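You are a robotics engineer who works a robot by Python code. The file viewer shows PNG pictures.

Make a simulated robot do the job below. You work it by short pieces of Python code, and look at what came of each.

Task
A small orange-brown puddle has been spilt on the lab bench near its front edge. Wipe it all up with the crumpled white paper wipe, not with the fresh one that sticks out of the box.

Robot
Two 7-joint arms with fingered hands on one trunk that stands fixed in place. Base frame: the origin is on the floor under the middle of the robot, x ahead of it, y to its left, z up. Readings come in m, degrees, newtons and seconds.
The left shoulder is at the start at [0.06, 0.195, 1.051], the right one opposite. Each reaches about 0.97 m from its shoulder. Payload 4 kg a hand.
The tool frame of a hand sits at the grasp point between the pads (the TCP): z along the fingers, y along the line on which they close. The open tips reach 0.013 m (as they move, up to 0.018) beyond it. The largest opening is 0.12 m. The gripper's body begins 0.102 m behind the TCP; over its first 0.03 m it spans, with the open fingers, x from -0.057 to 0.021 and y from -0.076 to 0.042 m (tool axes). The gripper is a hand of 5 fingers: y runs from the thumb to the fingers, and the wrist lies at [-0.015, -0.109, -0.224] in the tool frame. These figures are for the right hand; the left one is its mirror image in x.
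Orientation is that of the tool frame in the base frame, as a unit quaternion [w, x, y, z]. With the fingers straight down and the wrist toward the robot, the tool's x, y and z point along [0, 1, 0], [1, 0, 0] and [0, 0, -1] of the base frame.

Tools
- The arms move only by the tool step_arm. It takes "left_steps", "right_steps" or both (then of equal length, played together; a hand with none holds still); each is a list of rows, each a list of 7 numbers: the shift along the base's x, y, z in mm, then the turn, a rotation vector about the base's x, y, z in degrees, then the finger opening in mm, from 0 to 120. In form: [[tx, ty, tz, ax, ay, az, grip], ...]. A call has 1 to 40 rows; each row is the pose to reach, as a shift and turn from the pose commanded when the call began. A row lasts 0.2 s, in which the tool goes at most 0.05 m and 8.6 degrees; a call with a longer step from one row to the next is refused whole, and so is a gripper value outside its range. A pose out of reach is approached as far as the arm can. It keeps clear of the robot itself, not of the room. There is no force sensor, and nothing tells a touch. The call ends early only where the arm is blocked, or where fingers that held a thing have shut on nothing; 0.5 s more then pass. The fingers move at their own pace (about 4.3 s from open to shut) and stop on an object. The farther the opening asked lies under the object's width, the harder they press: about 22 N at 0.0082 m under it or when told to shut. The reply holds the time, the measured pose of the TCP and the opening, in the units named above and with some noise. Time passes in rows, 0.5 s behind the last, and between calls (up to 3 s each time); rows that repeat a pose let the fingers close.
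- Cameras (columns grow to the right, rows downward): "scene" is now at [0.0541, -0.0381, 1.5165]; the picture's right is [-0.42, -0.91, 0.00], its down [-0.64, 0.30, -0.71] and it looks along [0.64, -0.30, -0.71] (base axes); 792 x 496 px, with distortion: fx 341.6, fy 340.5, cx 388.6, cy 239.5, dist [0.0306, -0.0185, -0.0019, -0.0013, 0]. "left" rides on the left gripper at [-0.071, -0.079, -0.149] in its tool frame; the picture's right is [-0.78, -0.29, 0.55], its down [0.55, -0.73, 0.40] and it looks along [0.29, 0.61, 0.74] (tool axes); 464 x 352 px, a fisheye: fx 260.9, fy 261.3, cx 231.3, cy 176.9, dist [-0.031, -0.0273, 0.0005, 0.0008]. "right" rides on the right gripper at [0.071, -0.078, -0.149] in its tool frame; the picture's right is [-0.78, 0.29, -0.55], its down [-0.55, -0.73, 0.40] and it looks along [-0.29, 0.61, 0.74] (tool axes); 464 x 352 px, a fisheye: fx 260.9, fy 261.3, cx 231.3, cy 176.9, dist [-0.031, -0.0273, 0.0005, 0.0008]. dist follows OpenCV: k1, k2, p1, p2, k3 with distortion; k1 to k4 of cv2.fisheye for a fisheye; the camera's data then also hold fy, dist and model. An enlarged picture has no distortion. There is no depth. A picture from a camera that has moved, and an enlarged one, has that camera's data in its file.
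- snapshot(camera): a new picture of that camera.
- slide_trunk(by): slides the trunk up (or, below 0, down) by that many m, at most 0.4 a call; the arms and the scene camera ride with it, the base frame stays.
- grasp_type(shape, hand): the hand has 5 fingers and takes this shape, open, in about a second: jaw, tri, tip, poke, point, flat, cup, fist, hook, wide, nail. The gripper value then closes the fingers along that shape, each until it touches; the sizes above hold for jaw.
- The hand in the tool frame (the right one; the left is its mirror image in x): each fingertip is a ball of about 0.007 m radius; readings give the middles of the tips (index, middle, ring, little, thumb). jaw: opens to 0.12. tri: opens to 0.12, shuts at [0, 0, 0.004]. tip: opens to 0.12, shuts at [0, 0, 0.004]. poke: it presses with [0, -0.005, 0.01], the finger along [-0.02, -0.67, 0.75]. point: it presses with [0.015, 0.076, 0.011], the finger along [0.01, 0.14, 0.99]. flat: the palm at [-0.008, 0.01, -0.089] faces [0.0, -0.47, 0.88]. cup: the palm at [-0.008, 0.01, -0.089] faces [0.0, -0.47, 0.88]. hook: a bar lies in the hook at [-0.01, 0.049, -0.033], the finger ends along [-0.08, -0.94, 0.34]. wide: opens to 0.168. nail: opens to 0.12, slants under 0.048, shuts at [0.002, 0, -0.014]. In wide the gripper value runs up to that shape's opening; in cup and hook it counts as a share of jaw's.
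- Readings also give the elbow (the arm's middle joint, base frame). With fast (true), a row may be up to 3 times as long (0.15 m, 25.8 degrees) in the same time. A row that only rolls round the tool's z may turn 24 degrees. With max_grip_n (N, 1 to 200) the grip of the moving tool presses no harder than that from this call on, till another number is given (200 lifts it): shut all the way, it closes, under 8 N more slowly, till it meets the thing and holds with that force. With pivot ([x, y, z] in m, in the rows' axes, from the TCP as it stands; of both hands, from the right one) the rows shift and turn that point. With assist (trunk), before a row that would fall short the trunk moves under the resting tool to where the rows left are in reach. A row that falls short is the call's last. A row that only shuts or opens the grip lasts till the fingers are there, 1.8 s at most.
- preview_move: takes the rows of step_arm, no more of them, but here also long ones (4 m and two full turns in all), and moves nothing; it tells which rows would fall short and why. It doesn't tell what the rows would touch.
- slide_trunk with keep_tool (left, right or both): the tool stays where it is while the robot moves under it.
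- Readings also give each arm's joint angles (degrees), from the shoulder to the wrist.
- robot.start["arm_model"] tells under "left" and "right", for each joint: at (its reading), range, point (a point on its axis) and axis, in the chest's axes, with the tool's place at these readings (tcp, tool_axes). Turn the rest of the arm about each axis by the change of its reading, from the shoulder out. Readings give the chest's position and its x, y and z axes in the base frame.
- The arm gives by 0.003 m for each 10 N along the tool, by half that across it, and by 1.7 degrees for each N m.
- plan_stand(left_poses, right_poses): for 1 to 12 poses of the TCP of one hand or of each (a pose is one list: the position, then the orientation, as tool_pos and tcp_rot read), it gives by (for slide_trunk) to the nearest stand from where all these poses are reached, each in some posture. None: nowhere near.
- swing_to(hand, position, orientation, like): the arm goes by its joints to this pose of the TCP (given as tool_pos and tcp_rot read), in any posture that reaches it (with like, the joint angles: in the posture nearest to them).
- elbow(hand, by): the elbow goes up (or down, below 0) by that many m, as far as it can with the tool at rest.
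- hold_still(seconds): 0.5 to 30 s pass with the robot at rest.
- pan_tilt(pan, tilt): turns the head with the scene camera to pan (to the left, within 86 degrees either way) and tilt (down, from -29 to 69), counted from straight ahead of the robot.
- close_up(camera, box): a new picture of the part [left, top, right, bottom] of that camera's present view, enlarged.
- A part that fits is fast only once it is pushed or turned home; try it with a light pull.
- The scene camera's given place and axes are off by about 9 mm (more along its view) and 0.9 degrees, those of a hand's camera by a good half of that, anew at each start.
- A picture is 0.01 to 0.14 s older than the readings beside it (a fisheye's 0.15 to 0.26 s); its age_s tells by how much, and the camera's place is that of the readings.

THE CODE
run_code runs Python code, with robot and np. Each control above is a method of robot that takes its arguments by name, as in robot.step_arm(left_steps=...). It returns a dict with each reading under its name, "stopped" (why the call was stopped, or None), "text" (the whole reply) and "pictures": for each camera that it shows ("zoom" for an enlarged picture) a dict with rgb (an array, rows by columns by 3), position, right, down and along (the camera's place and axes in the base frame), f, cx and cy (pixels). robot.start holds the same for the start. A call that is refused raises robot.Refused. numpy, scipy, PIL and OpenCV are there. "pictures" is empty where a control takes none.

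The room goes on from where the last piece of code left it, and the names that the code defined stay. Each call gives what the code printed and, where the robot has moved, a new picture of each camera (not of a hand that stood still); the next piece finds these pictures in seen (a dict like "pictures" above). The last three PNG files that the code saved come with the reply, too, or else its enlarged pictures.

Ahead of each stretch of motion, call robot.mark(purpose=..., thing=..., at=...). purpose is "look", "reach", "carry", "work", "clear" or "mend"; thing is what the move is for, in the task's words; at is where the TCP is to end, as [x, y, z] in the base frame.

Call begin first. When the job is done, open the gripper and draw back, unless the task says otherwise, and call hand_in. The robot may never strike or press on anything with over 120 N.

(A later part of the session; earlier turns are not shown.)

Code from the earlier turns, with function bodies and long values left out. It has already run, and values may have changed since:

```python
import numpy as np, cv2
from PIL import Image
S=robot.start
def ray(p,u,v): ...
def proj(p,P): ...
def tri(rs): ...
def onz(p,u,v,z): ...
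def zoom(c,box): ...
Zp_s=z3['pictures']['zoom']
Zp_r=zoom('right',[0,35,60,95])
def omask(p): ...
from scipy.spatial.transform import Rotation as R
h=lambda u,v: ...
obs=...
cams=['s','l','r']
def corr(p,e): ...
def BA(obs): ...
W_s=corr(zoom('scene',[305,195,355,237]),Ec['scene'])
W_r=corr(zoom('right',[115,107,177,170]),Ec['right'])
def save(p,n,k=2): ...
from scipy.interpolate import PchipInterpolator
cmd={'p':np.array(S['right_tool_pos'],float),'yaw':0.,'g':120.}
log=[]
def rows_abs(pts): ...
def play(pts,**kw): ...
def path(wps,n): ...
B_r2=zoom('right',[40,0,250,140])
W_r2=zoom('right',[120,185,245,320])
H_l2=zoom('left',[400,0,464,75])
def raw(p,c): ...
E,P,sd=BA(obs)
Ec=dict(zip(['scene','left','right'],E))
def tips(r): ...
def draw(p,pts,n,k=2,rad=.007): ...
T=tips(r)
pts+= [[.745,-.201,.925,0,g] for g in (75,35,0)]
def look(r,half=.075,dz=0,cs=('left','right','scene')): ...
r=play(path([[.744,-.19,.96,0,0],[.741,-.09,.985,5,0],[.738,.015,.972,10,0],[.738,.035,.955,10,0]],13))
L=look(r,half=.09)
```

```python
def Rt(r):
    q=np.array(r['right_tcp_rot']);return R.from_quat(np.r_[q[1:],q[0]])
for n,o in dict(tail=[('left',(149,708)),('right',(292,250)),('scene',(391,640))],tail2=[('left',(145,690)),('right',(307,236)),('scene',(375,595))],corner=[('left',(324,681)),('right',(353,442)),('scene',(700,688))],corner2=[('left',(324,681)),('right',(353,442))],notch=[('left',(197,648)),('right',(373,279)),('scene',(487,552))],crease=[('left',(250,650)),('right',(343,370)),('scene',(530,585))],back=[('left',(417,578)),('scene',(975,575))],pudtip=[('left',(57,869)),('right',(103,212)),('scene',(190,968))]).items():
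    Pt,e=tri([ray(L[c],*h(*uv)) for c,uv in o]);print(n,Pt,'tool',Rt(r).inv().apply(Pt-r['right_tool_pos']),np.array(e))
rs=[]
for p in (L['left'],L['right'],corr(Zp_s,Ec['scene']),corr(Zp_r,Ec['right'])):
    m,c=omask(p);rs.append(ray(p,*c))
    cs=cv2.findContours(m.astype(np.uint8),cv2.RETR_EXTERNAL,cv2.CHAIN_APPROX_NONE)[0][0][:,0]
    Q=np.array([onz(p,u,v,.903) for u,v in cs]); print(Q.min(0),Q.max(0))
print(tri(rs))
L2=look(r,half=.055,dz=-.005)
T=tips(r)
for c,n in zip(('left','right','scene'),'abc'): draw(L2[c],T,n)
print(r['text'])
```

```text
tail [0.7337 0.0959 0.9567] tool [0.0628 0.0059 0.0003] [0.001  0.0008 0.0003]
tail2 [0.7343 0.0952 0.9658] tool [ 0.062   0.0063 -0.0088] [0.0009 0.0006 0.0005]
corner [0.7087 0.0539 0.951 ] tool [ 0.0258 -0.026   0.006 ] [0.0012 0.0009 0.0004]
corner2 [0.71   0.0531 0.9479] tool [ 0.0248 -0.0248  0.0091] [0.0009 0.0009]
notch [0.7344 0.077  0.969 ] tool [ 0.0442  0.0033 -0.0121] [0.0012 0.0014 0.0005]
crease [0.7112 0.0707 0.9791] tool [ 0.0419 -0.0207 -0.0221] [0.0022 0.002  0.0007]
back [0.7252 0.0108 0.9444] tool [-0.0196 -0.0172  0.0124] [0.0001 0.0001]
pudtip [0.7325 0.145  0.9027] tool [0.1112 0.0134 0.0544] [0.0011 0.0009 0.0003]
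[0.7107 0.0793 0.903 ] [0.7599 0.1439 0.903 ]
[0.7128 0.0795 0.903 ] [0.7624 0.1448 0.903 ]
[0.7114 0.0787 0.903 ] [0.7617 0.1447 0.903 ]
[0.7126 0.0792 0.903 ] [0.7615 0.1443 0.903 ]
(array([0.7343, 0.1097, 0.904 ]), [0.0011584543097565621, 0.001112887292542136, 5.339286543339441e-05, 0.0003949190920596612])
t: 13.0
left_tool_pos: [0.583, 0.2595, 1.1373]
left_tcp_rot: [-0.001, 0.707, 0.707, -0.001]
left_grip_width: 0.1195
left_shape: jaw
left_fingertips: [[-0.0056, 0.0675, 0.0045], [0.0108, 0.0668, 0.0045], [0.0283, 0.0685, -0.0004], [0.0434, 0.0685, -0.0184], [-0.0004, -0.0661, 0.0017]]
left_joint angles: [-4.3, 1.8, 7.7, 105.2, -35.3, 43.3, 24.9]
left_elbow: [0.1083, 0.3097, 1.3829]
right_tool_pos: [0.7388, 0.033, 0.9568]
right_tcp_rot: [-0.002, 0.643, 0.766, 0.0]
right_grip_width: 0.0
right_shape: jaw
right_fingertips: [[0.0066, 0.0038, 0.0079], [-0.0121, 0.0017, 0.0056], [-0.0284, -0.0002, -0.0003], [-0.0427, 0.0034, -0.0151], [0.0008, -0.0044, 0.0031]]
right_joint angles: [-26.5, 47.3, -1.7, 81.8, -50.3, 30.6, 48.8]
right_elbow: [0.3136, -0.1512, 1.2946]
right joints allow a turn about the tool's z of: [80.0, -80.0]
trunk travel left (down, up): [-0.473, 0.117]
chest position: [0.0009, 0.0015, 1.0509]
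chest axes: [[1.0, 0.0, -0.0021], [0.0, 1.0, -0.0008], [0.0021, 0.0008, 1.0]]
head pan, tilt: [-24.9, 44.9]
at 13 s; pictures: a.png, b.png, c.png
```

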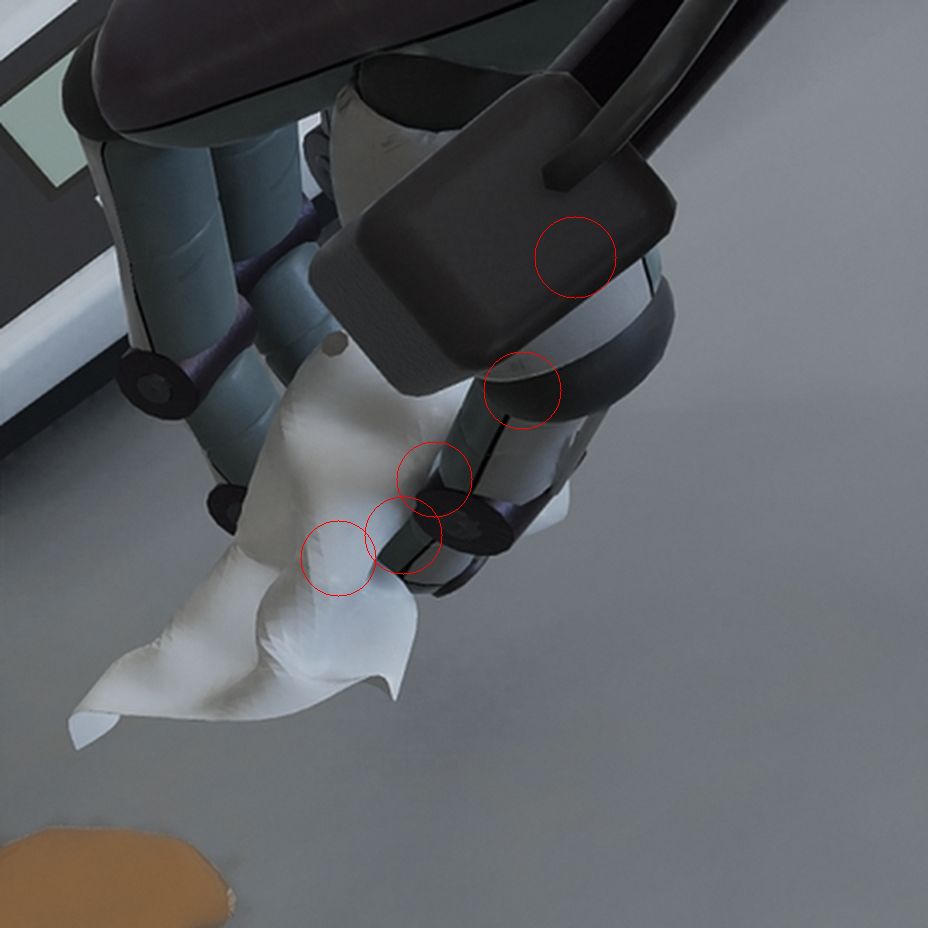

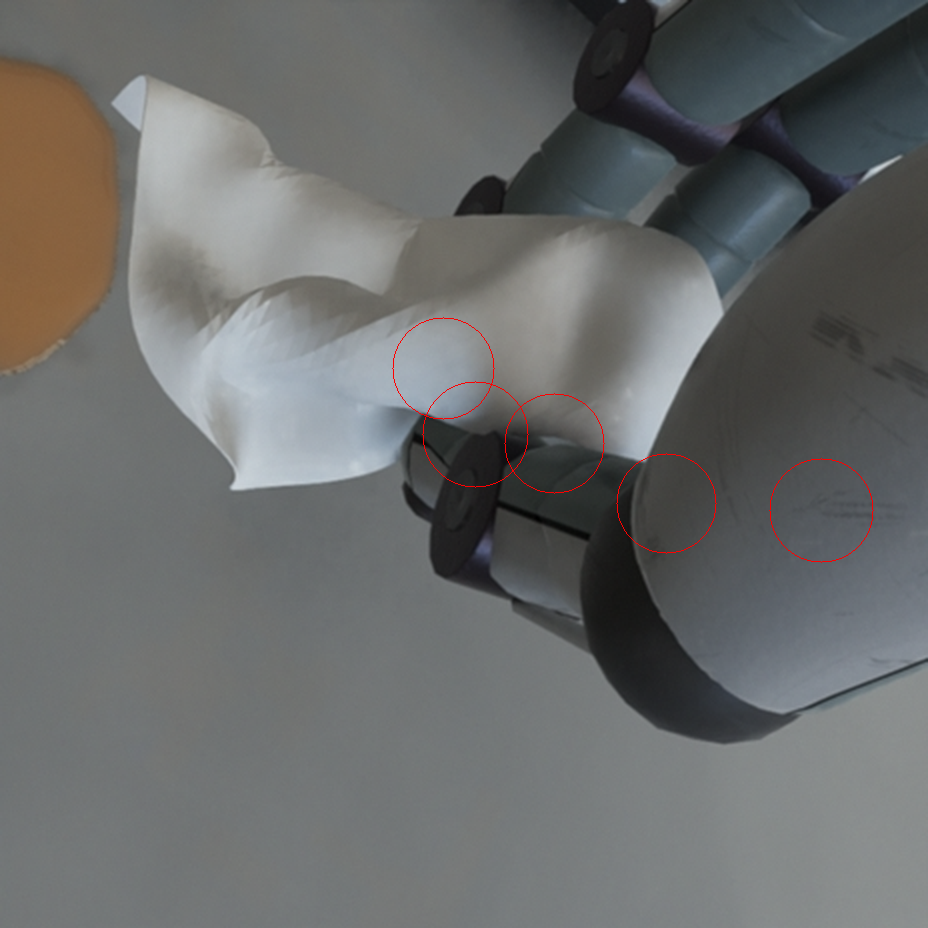

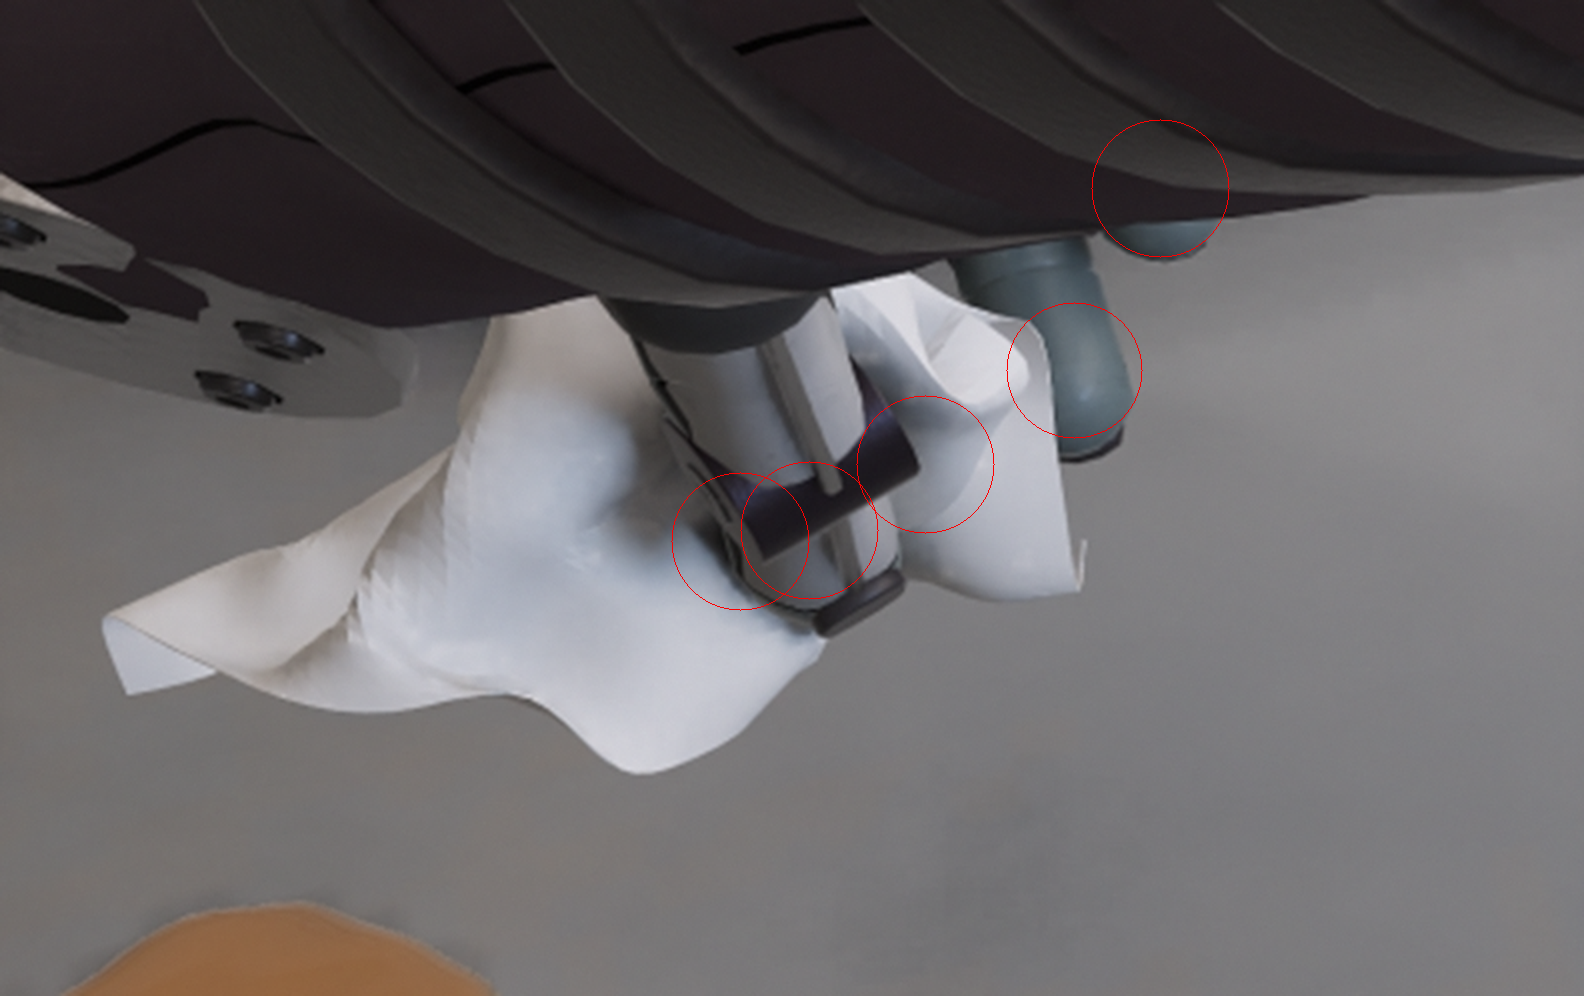

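```python
Rd=R.from_matrix(np.array([[0,1,0],[1,0,0],[0,0,-1.]]).T)
cmd['R']=R.from_euler('z',10,degrees=True)*Rd
def ori(d,yaw):
    d=np.array(d,float);d/=np.linalg.norm(d)
    ax=np.cross(d,[0,0,1.]);a=np.arcsin(np.linalg.norm(ax))
    return R.from_euler('z',yaw,degrees=True)*Rd*R.from_rotvec(ax/(np.linalg.norm(ax)+1e-12)*a)
key=dict(tail=(.063,.006,0),tail2=(.062,.006,-.009),corner=(.025,-.025,.008),edge=(.05,-.015,-.01),crease=(.042,-.021,-.022),back=(-.02,-.017,.012),index=(.0066,.0038,.0079),thumb=(.0008,-.0044,.0031),cam=(.071,-.078,-.149),wrist=(-.015,-.109,-.224))
for n,o in dict(nail=[('left',(440,594)),('right',(408,500)),('scene',(822,634))],knuckle=[('left',(458,520)),('right',(457,510)),('scene',(735,505))],edge=[('left',(250,720)),('right',(135,330)),('scene',(300,700))]).items():
    Pt,e=tri([ray(L2[c],*h(*uv)) for c,uv in o]);key[n]=Rt(r).inv().apply(Pt-r['right_tool_pos']);print(n,key[n],np.array(e))
for d,yaw in (((.5,-.3,.81),30),((.5,-.3,.81),40),((.55,-.3,.78),35)):
    Ro=ori(d,yaw);print(d,yaw)
    for k,v in key.items(): print('  ',k,Ro.apply(v))
    rv=(Ro*cmd['R'].inv()).as_rotvec(degrees=True);print(rv)
    print(robot.preview_move(right_steps=[list((np.array(t)-cmd['p'])*1000)+list(rv)+[0] for t in ([.755,.045,.94],[.755,.05,.92],[.78,.14,.92],[.73,.14,.92])])['text'])
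```

```text
nail [ 0.0044 -0.015   0.0078] [0.0006 0.0002 0.0004]
knuckle [ 0.0078 -0.0226 -0.0178] [0.0006 0.0011 0.0005]
edge [ 0.0492 -0.0225 -0.0145] [0.0006 0.0003 0.0004]
(0.5, -0.3, 0.81) 30
   tail [-0.0179  0.0529 -0.0298]
   tail2 [-0.0222  0.0547 -0.022 ]
   corner [-0.0244  0.0037 -0.0265]
   edge [-0.0427  0.0306 -0.0197]
   crease [-0.0427  0.0278 -0.0095]
   back [ 0.     -0.0285 -0.0048]
   index [ 0.0046  0.005  -0.0086]
   thumb [-0.0021 -0.0027 -0.0042]
   cam [-0.1625  0.0555  0.0619]
   wrist [-0.1942 -0.0079  0.1565]
   nail [-0.0093 -0.007  -0.013 ]
   knuckle [-0.0295 -0.0012  0.0037]
[-22.6268 -27.9057  19.3443]
every row is in reach
right fingertips at the last pose, as now bent (base frame): [[0.733, 0.145, 0.912], [0.737, 0.129, 0.923], [0.738, 0.117, 0.934], [0.739, 0.111, 0.955], [0.726, 0.136, 0.916]]
(0.5, -0.3, 0.81) 40
   tail [-0.0268  0.049  -0.0298]
   tail2 [-0.0313  0.05   -0.022 ]
   corner [-0.0247 -0.0006 -0.0265]
   edge [-0.0473  0.0227 -0.0197]
   crease [-0.0469  0.02   -0.0095]
   back [ 0.005  -0.028  -0.0048]
   index [ 0.0037  0.0058 -0.0086]
   thumb [-0.0016 -0.003  -0.0042]
   cam [-0.1697  0.0264  0.0619]
   wrist [-0.1899 -0.0415  0.1565]
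   nail [-0.008  -0.0085 -0.013 ]
   knuckle [-0.0288 -0.0063  0.0037]
[-20.2336 -29.9567  29.0116]
every row is in reach
right fingertips at the last pose, as now bent (base frame): [[0.732, 0.146, 0.912], [0.739, 0.131, 0.923], [0.742, 0.119, 0.934], [0.744, 0.113, 0.955], [0.727, 0.135, 0.916]]
(0.55, -0.3, 0.78) 35
   tail [-0.0209  0.0499 -0.0328]
   tail2 [-0.0255  0.0517 -0.0253]
   corner [-0.0236  0.0006 -0.0275]
   edge [-0.0442  0.0261 -0.0225]
   crease [-0.0444  0.0239 -0.0122]
   back [ 0.0024 -0.0286 -0.0035]
   index [ 0.0045  0.005  -0.0086]
   thumb [-0.0018 -0.003  -0.0042]
   cam [-0.1685  0.0451  0.0537]
   wrist [-0.1986 -0.0163  0.1502]
   nail [-0.0082 -0.0083 -0.013 ]
   knuckle [-0.0294 -0.0033  0.0028]
[-24.5297 -30.4113  24.0327]
every row is in reach
right fingertips at the last pose, as now bent (base frame): [[0.733, 0.145, 0.912], [0.738, 0.13, 0.924], [0.739, 0.118, 0.935], [0.74, 0.114, 0.957], [0.727, 0.135, 0.917]]
at 13 s; pictures: scene
```

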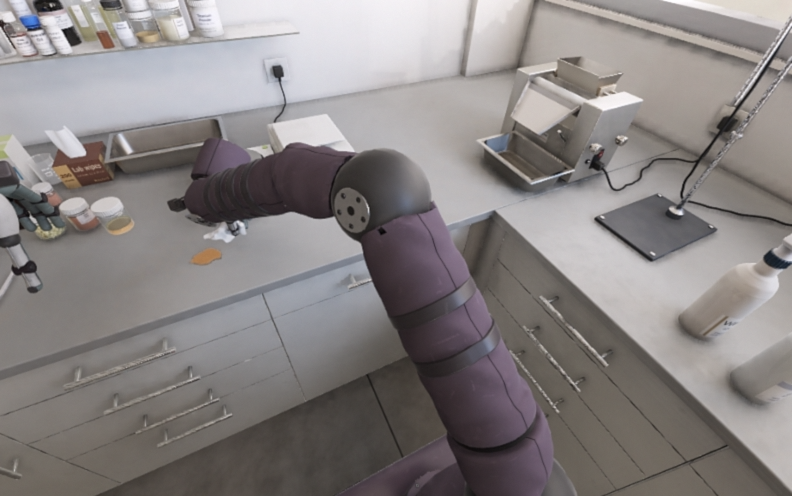

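```python
def play2(pts,**kw):
    # pts: x,y,z, rotvec (deg, from the commanded orientation), grip
    rows=[list((np.array(t[:3])-cmd['p'])*1000)+[float(a) for a in t[3:6]]+[float(np.clip(t[6],0,120))] for t in pts]
    r=robot.step_arm(right_steps=rows,**kw)
    t=pts[-1];cmd.update(p=np.array(t[:3],float),R=R.from_rotvec(t[3:6],degrees=True)*cmd['R'],g=t[6]);log.append(r)
    print('stopped',r['stopped'],'t',r['t'],'cmd',cmd['p'],'pos',r['right_tool_pos'],'roterr',(Rt(r)*cmd['R'].inv()).as_rotvec(degrees=True),'grip',r['right_grip_width'])
    print(r['right_fingertips'],r['right_joint angles'],r['right_elbow'])
    return r
def path2(wps,n,d=None):
    W=np.array([list(cmd['p'])+[0,0,0,cmd['g']]]+[list(w) for w in wps],float)
    if d is None: d=np.r_[0,np.cumsum(np.linalg.norm(np.diff(W[:,:3],axis=0),axis=1)+1e-6)]
    d=np.array(d,float);d/=d[-1]
    s=(1-np.cos(np.pi*np.arange(1,n+1)/n))/2
    return [list(x) for x in PchipInterpolator(d,W)(s)]
Rw=ori((.5,-.3,.81),30);rv=(Rw*cmd['R'].inv()).as_rotvec(degrees=True)
robot.mark(purpose='carry',thing='crumpled white paper wipe onto the puddle',at=[.758,.078,.921])
r=play2(path2([[.757,.076,.941,*rv,0],[.758,.078,.921,*rv,0]],13,[0,.75,1]))
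L=look([.738,.105,.91],half=.08)
```

```text
stopped None t 16.1 cmd [0.758 0.078 0.921] pos [0.7573, 0.0779, 0.9216] roterr [-0.2199 -0.1436 -0.067 ] grip 0.0
[[0.0066, 0.0038, 0.0079], [-0.0121, 0.0017, 0.0056], [-0.0284, -0.0002, -0.0003], [-0.0427, 0.0034, -0.0151], [0.0008, -0.0044, 0.0031]] [-34.8, 52.2, -17.7, 95.0, -139.2, 26.1, 111.3] [0.3137, -0.1054, 1.2864]
at 16 s; pictures: scene, right, a.png, b.png, c.png
```

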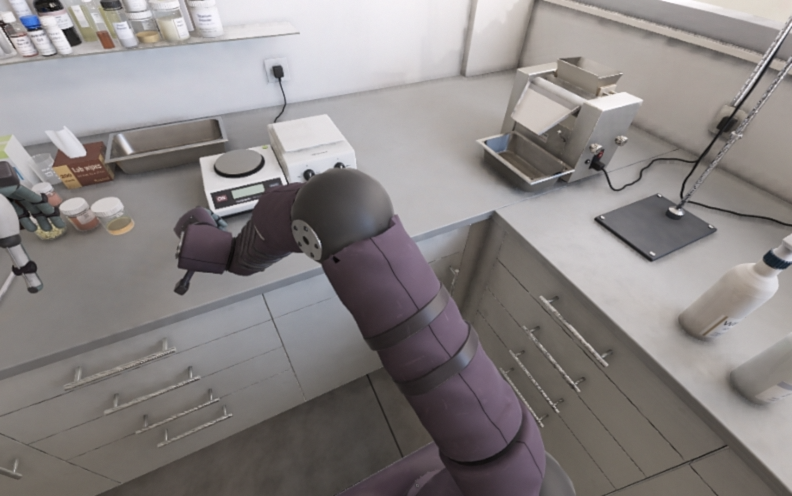

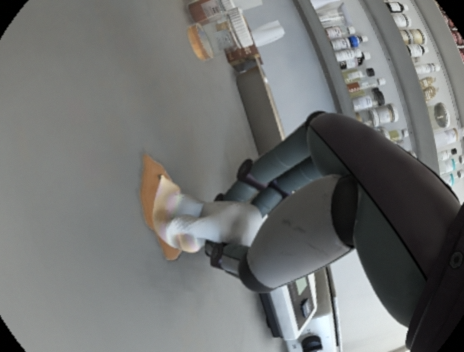

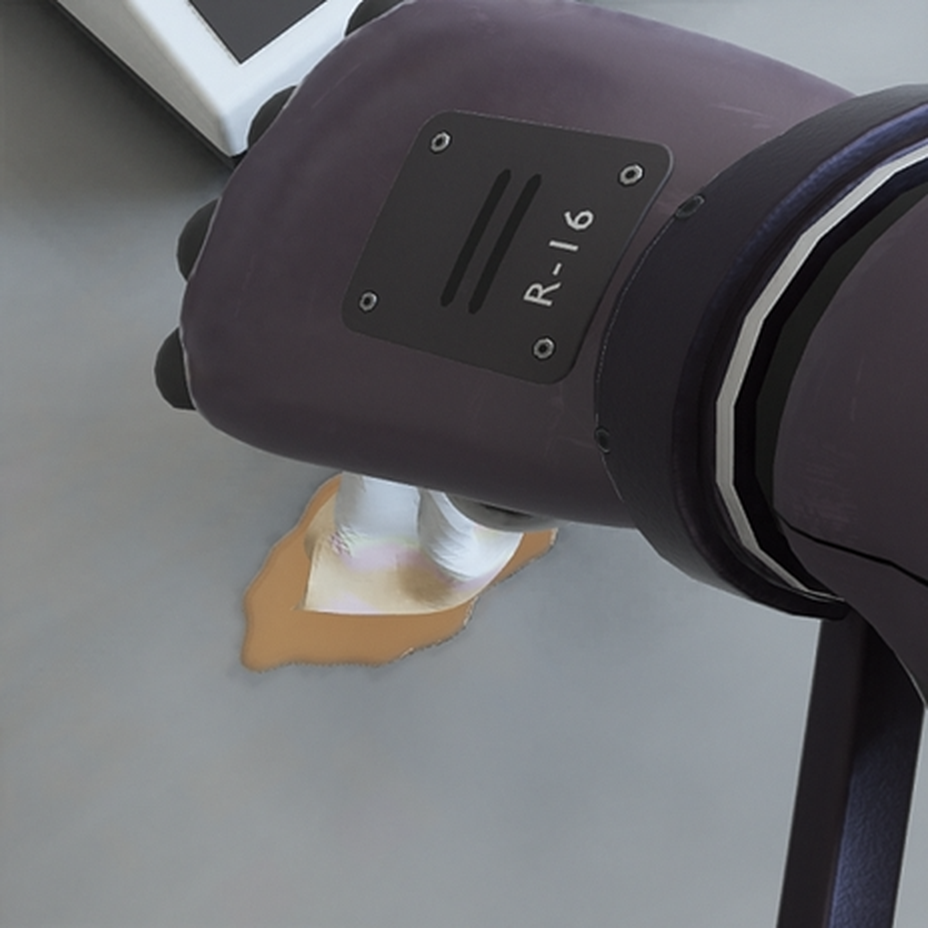

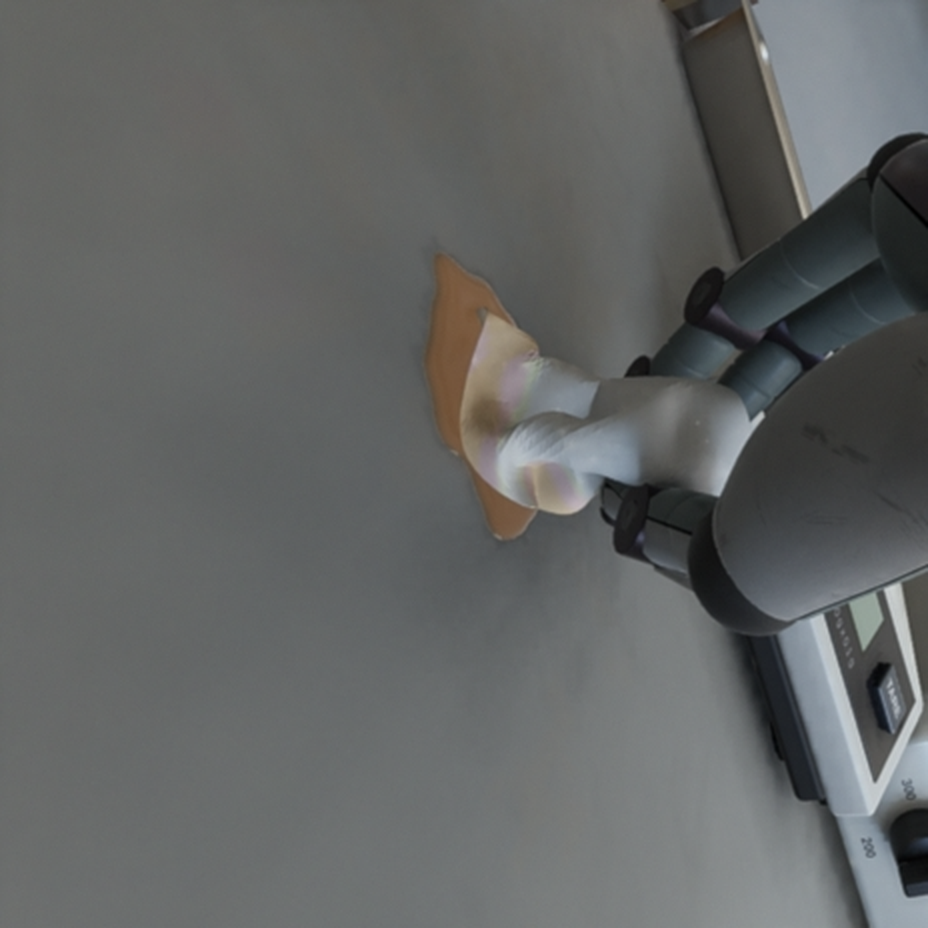

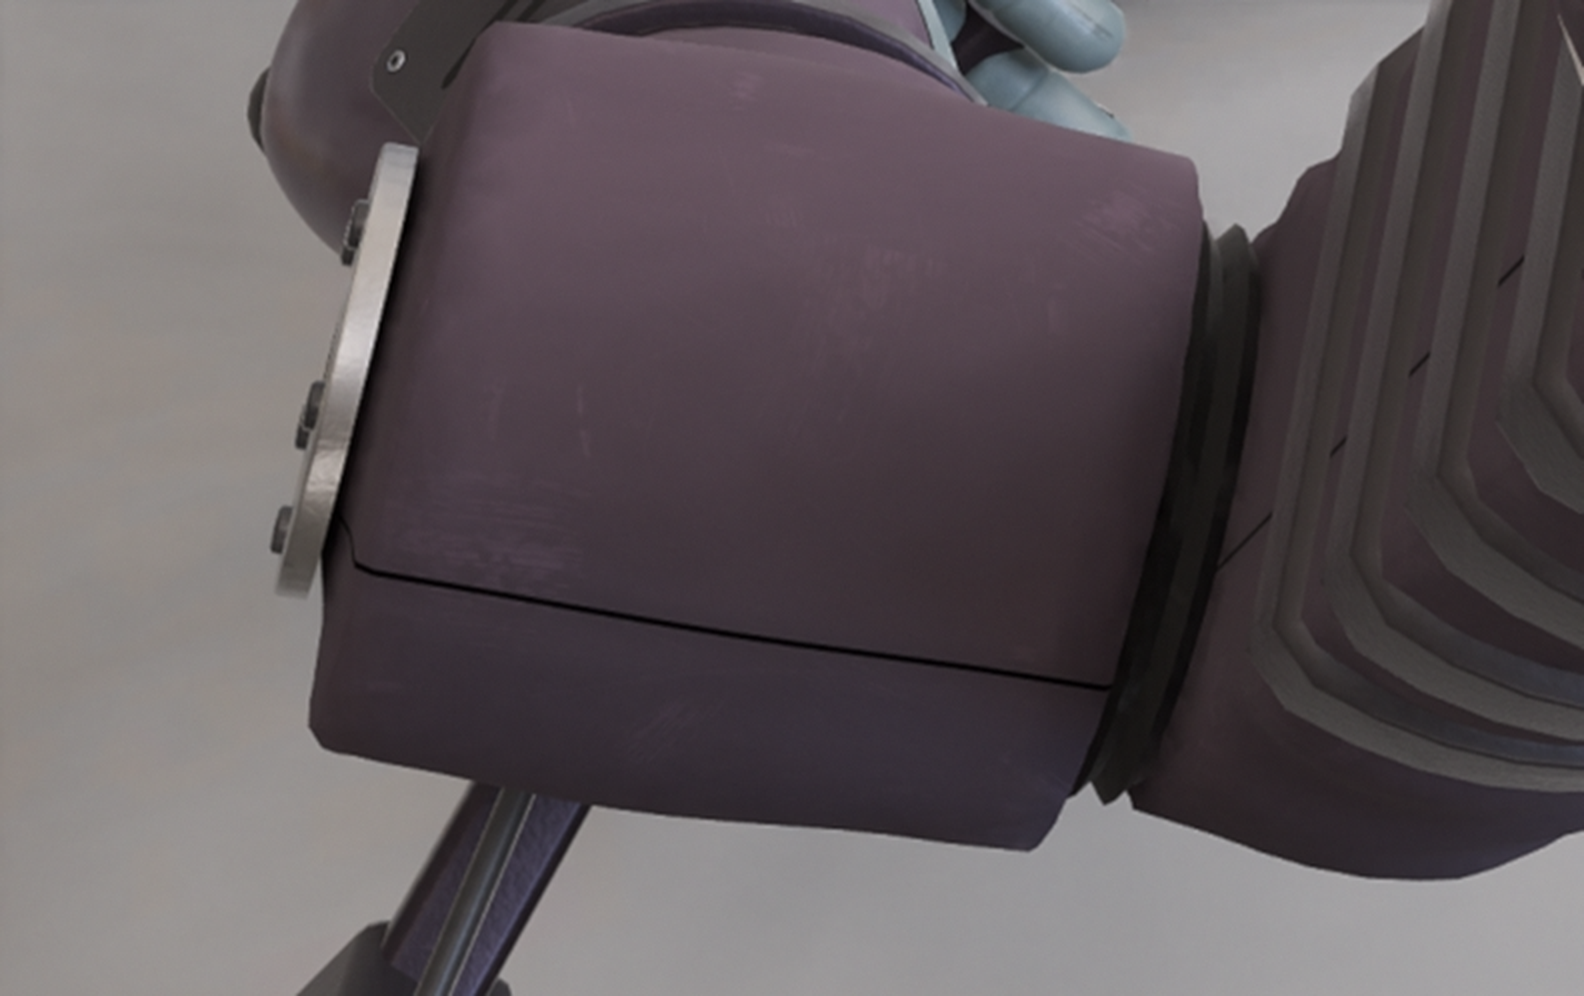

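```python
c0=cmd['p'].copy();C=np.array([.756,.083,.9205]);pts=[]
for i in range(1,41):
    s=i/40; a=np.radians(60+s*(360+210)); k=min(1,s/.22);k=k*k*(3-2*k)
    p=c0+(C-c0)*k+k*np.array([.021*np.cos(a),.026*np.sin(a),0]);pts.append([*p,0,0,0,0])
robot.mark(purpose='work',thing='wipe the puddle with the crumpled paper wipe',at=[float(x) for x in pts[-1][:3]])
r=play2(pts)
L=look([.738,.105,.905],half=.07,cs=('left','right'))
```

```text
stopped None t 24.4 cmd [0.756  0.057  0.9205] pos [0.7545, 0.0565, 0.9198] roterr [-0.1655 -0.0492 -0.0664] grip 0.0
[[0.0066, 0.0038, 0.0079], [-0.0121, 0.0017, 0.0056], [-0.0284, -0.0002, -0.0003], [-0.0427, 0.0034, -0.0151], [0.0008, -0.0044, 0.0031]] [-33.4, 50.1, -18.3, 97.2, -143.9, 25.7, 114.4] [0.3098, -0.1213, 1.2888]
at 24 s; pictures: scene, right, a.png, b.png
```

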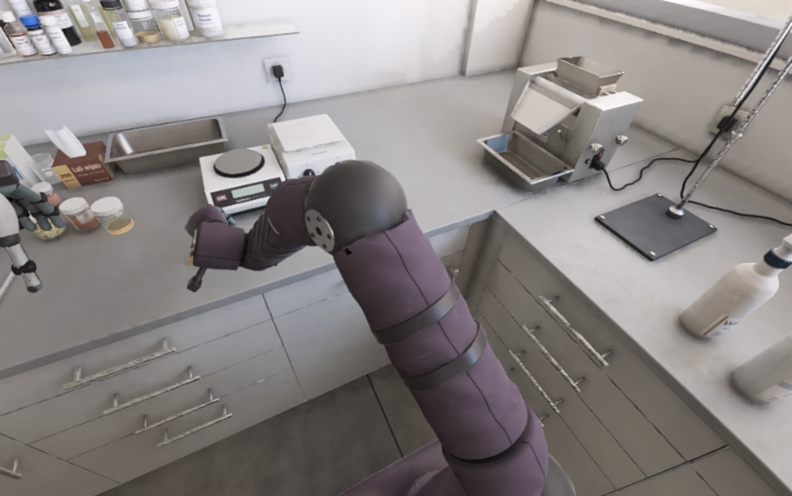

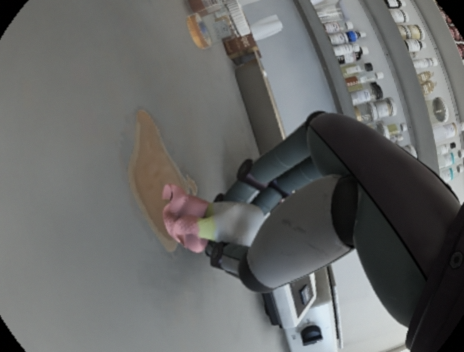

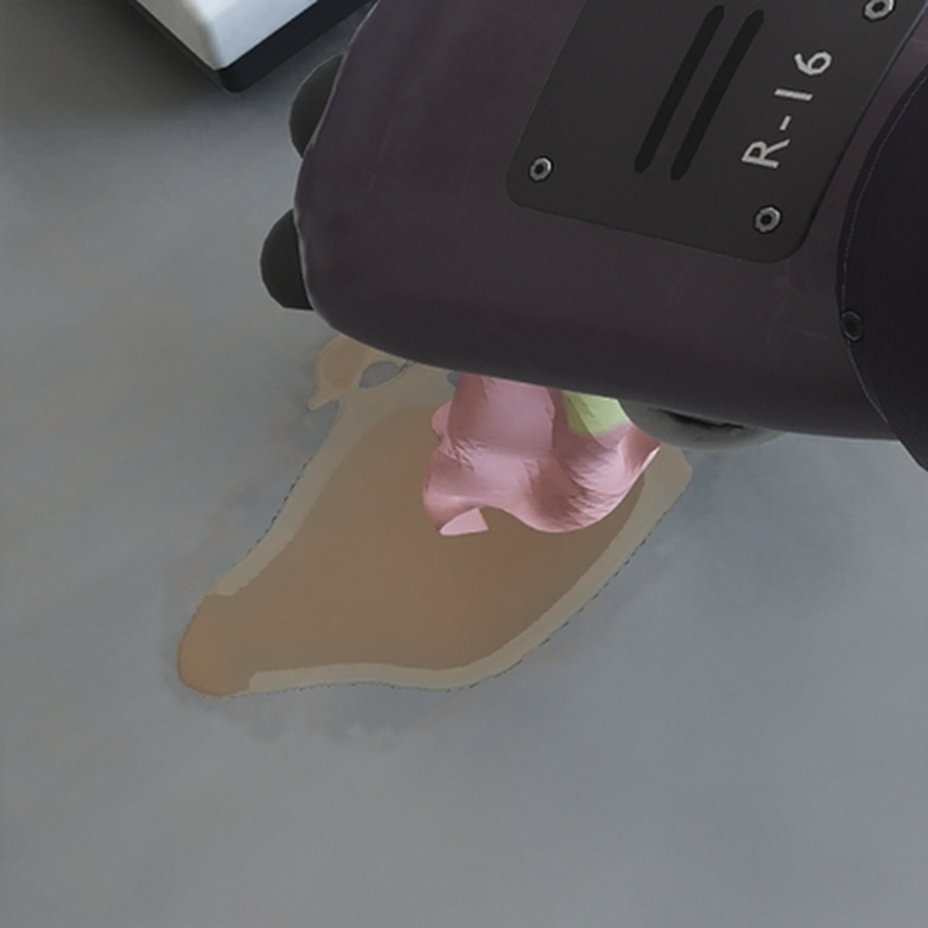

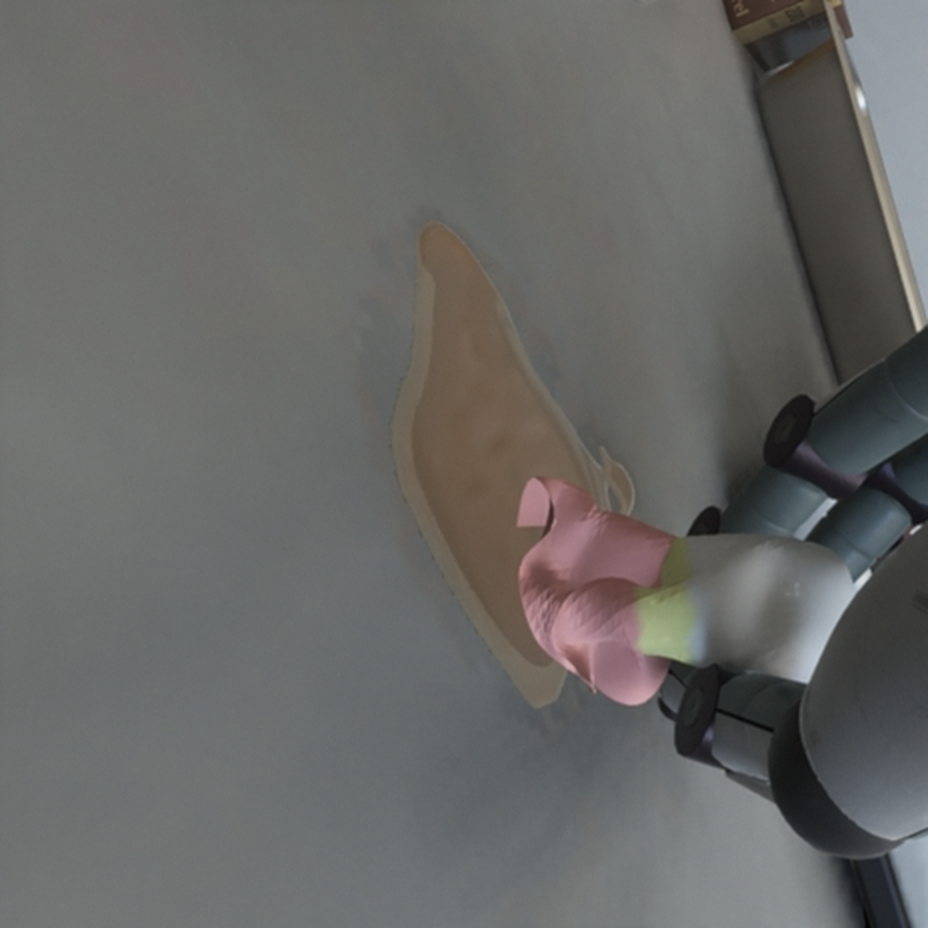

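```python
X0,X1,Y0,Y1,PX=.66,.82,.03,.21,5000
def ortho(p,z=.9025,grid=True):
    xs=X1-(np.arange(int((X1-X0)*PX))+.5)/PX;ys=Y1-(np.arange(int((Y1-Y0)*PX))+.5)/PX
    XX,YY=np.meshgrid(xs,ys,indexing='ij');uv=proj(p,np.stack([XX.ravel(),YY.ravel(),np.full(XX.size,z)],1)).reshape(*XX.shape,2).astype(np.float32)
    a=cv2.remap(p['rgb'],uv[...,0],uv[...,1],cv2.INTER_CUBIC)
    if grid:
        for x in np.arange(X0,X1+1e-6,.02):
            cv2.putText(a,'%.2f'%x,(2,int((X1-x)*PX)),0,.5,(255,255,0),1)
            for y in np.arange(.04,Y1,.02): cv2.drawMarker(a,(int((Y1-y)*PX),int((X1-x)*PX)),(0,255,255),0,5)
        for y in np.arange(.04,Y1,.02): cv2.putText(a,'%.2f'%y,(int((Y1-y)*PX)-15,a.shape[0]-15),0,.5,(255,255,0),1)
    return a
save(ortho(L['left']),'a',1);save(ortho(L['right']),'b',1)
for n,o in dict(t1=[('left',(443,535)),('right',(535,477))],t2=[('left',(488,528)),('right',(517,526))],t3=[('left',(660,447)),('right',(596,693))]).items():
    Pt,e=tri([ray(L[c],*h(*uv)) for c,uv in o]);print(n,Pt,Pt-r['right_tool_pos'],np.array(e))
save(zoom('right',[145,165,265,270]),'c')
Lprev=L
```

```text
t1 [0.7278 0.1035 0.9072] [-0.0267  0.047  -0.0126] [0.0001 0.0001]
t2 [0.7279 0.0956 0.9003] [-0.0266  0.0391 -0.0195] [0. 0.]
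t3 [0.7161 0.0673 0.9115] [-0.0384  0.0108 -0.0083] [0.0019 0.0019]
at 24 s; pictures: a.png, b.png, c.png
```

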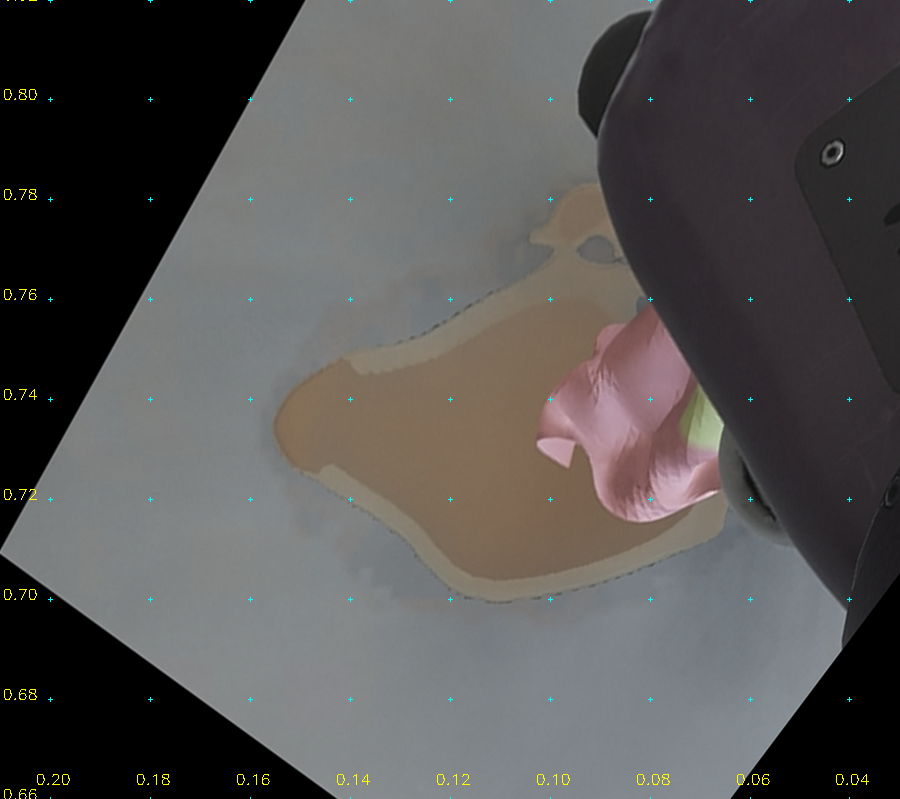

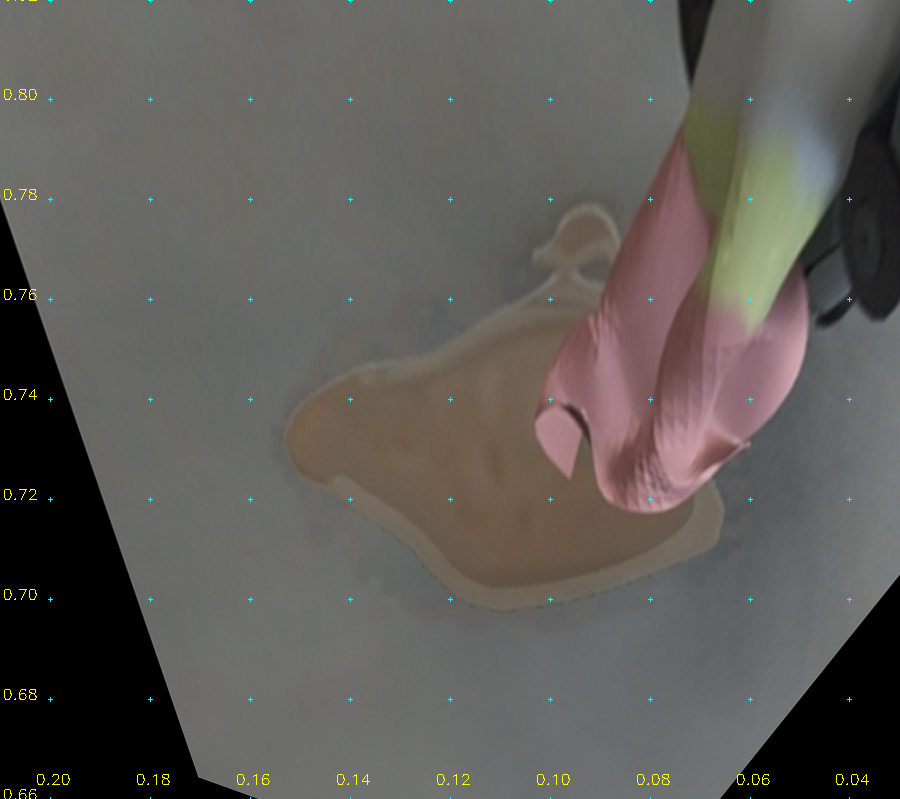

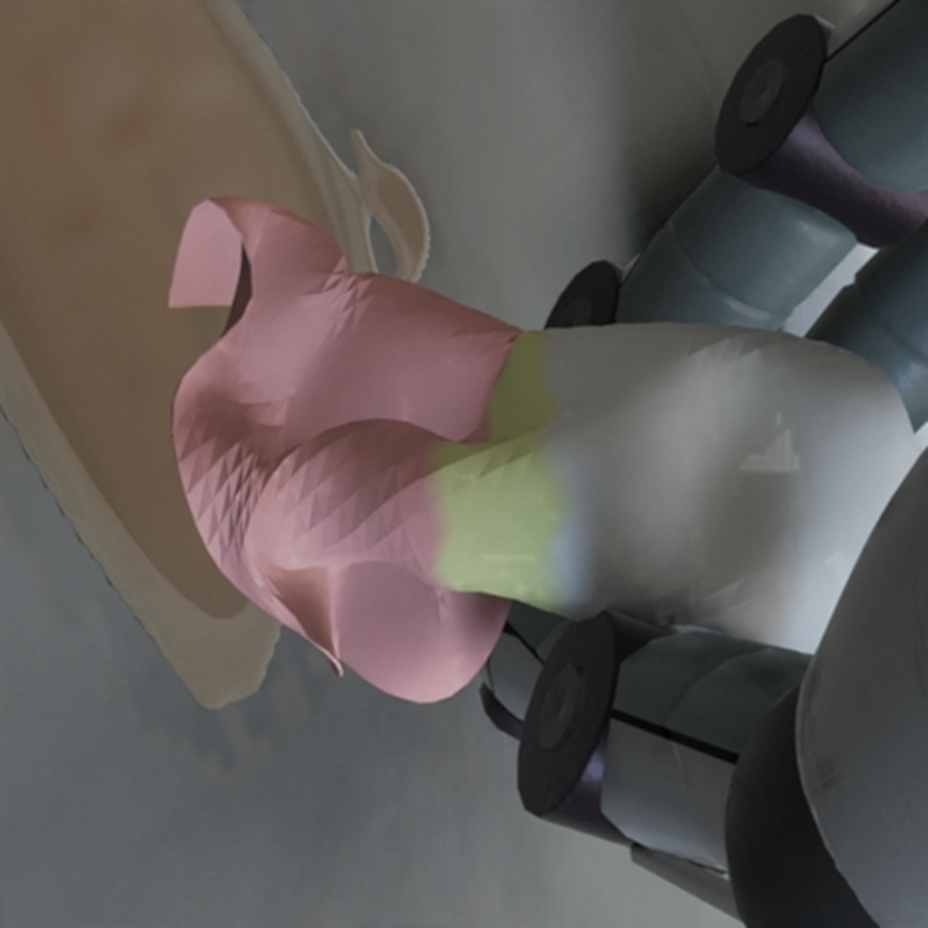

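```python
robot.mark(purpose='work',thing='wipe the puddle with the crumpled paper wipe',at=[.752,.088,.9185])
r=play2(path2([[.754,.07,.9187,0,0,0,0],[.752,.088,.9185,0,0,0,0]],15))
La=look([.738,.105,.905],half=.07,cs=('left','right'))
r=robot.hold_still(seconds=5)
L=look([.738,.105,.905],half=.07,cs=('left','right'))
save(np.hstack([ortho(La['left'],.9005),ortho(L['left'],.9005)]),'a',1);save(np.hstack([ortho(La['right'],.9005),ortho(L['right'],.9005)]),'b',1)
save(np.hstack([La['right']['rgb'],L['right']['rgb']]),'c')
```

```text
stopped None t 27.7 cmd [0.752  0.088  0.9185] pos [0.7509, 0.0868, 0.9178] roterr [-0.1655 -0.0492 -0.0664] grip 0.0
[[0.0066, 0.0038, 0.0079], [-0.0121, 0.0017, 0.0056], [-0.0284, -0.0002, -0.0003], [-0.0427, 0.0034, -0.0151], [0.0008, -0.0044, 0.0031]] [-36.4, 52.8, -18.6, 95.3, -138.5, 26.4, 112.0] [0.3104, -0.1011, 1.2836]
at 33 s; pictures: scene, right, a.png, b.png, c.png
```

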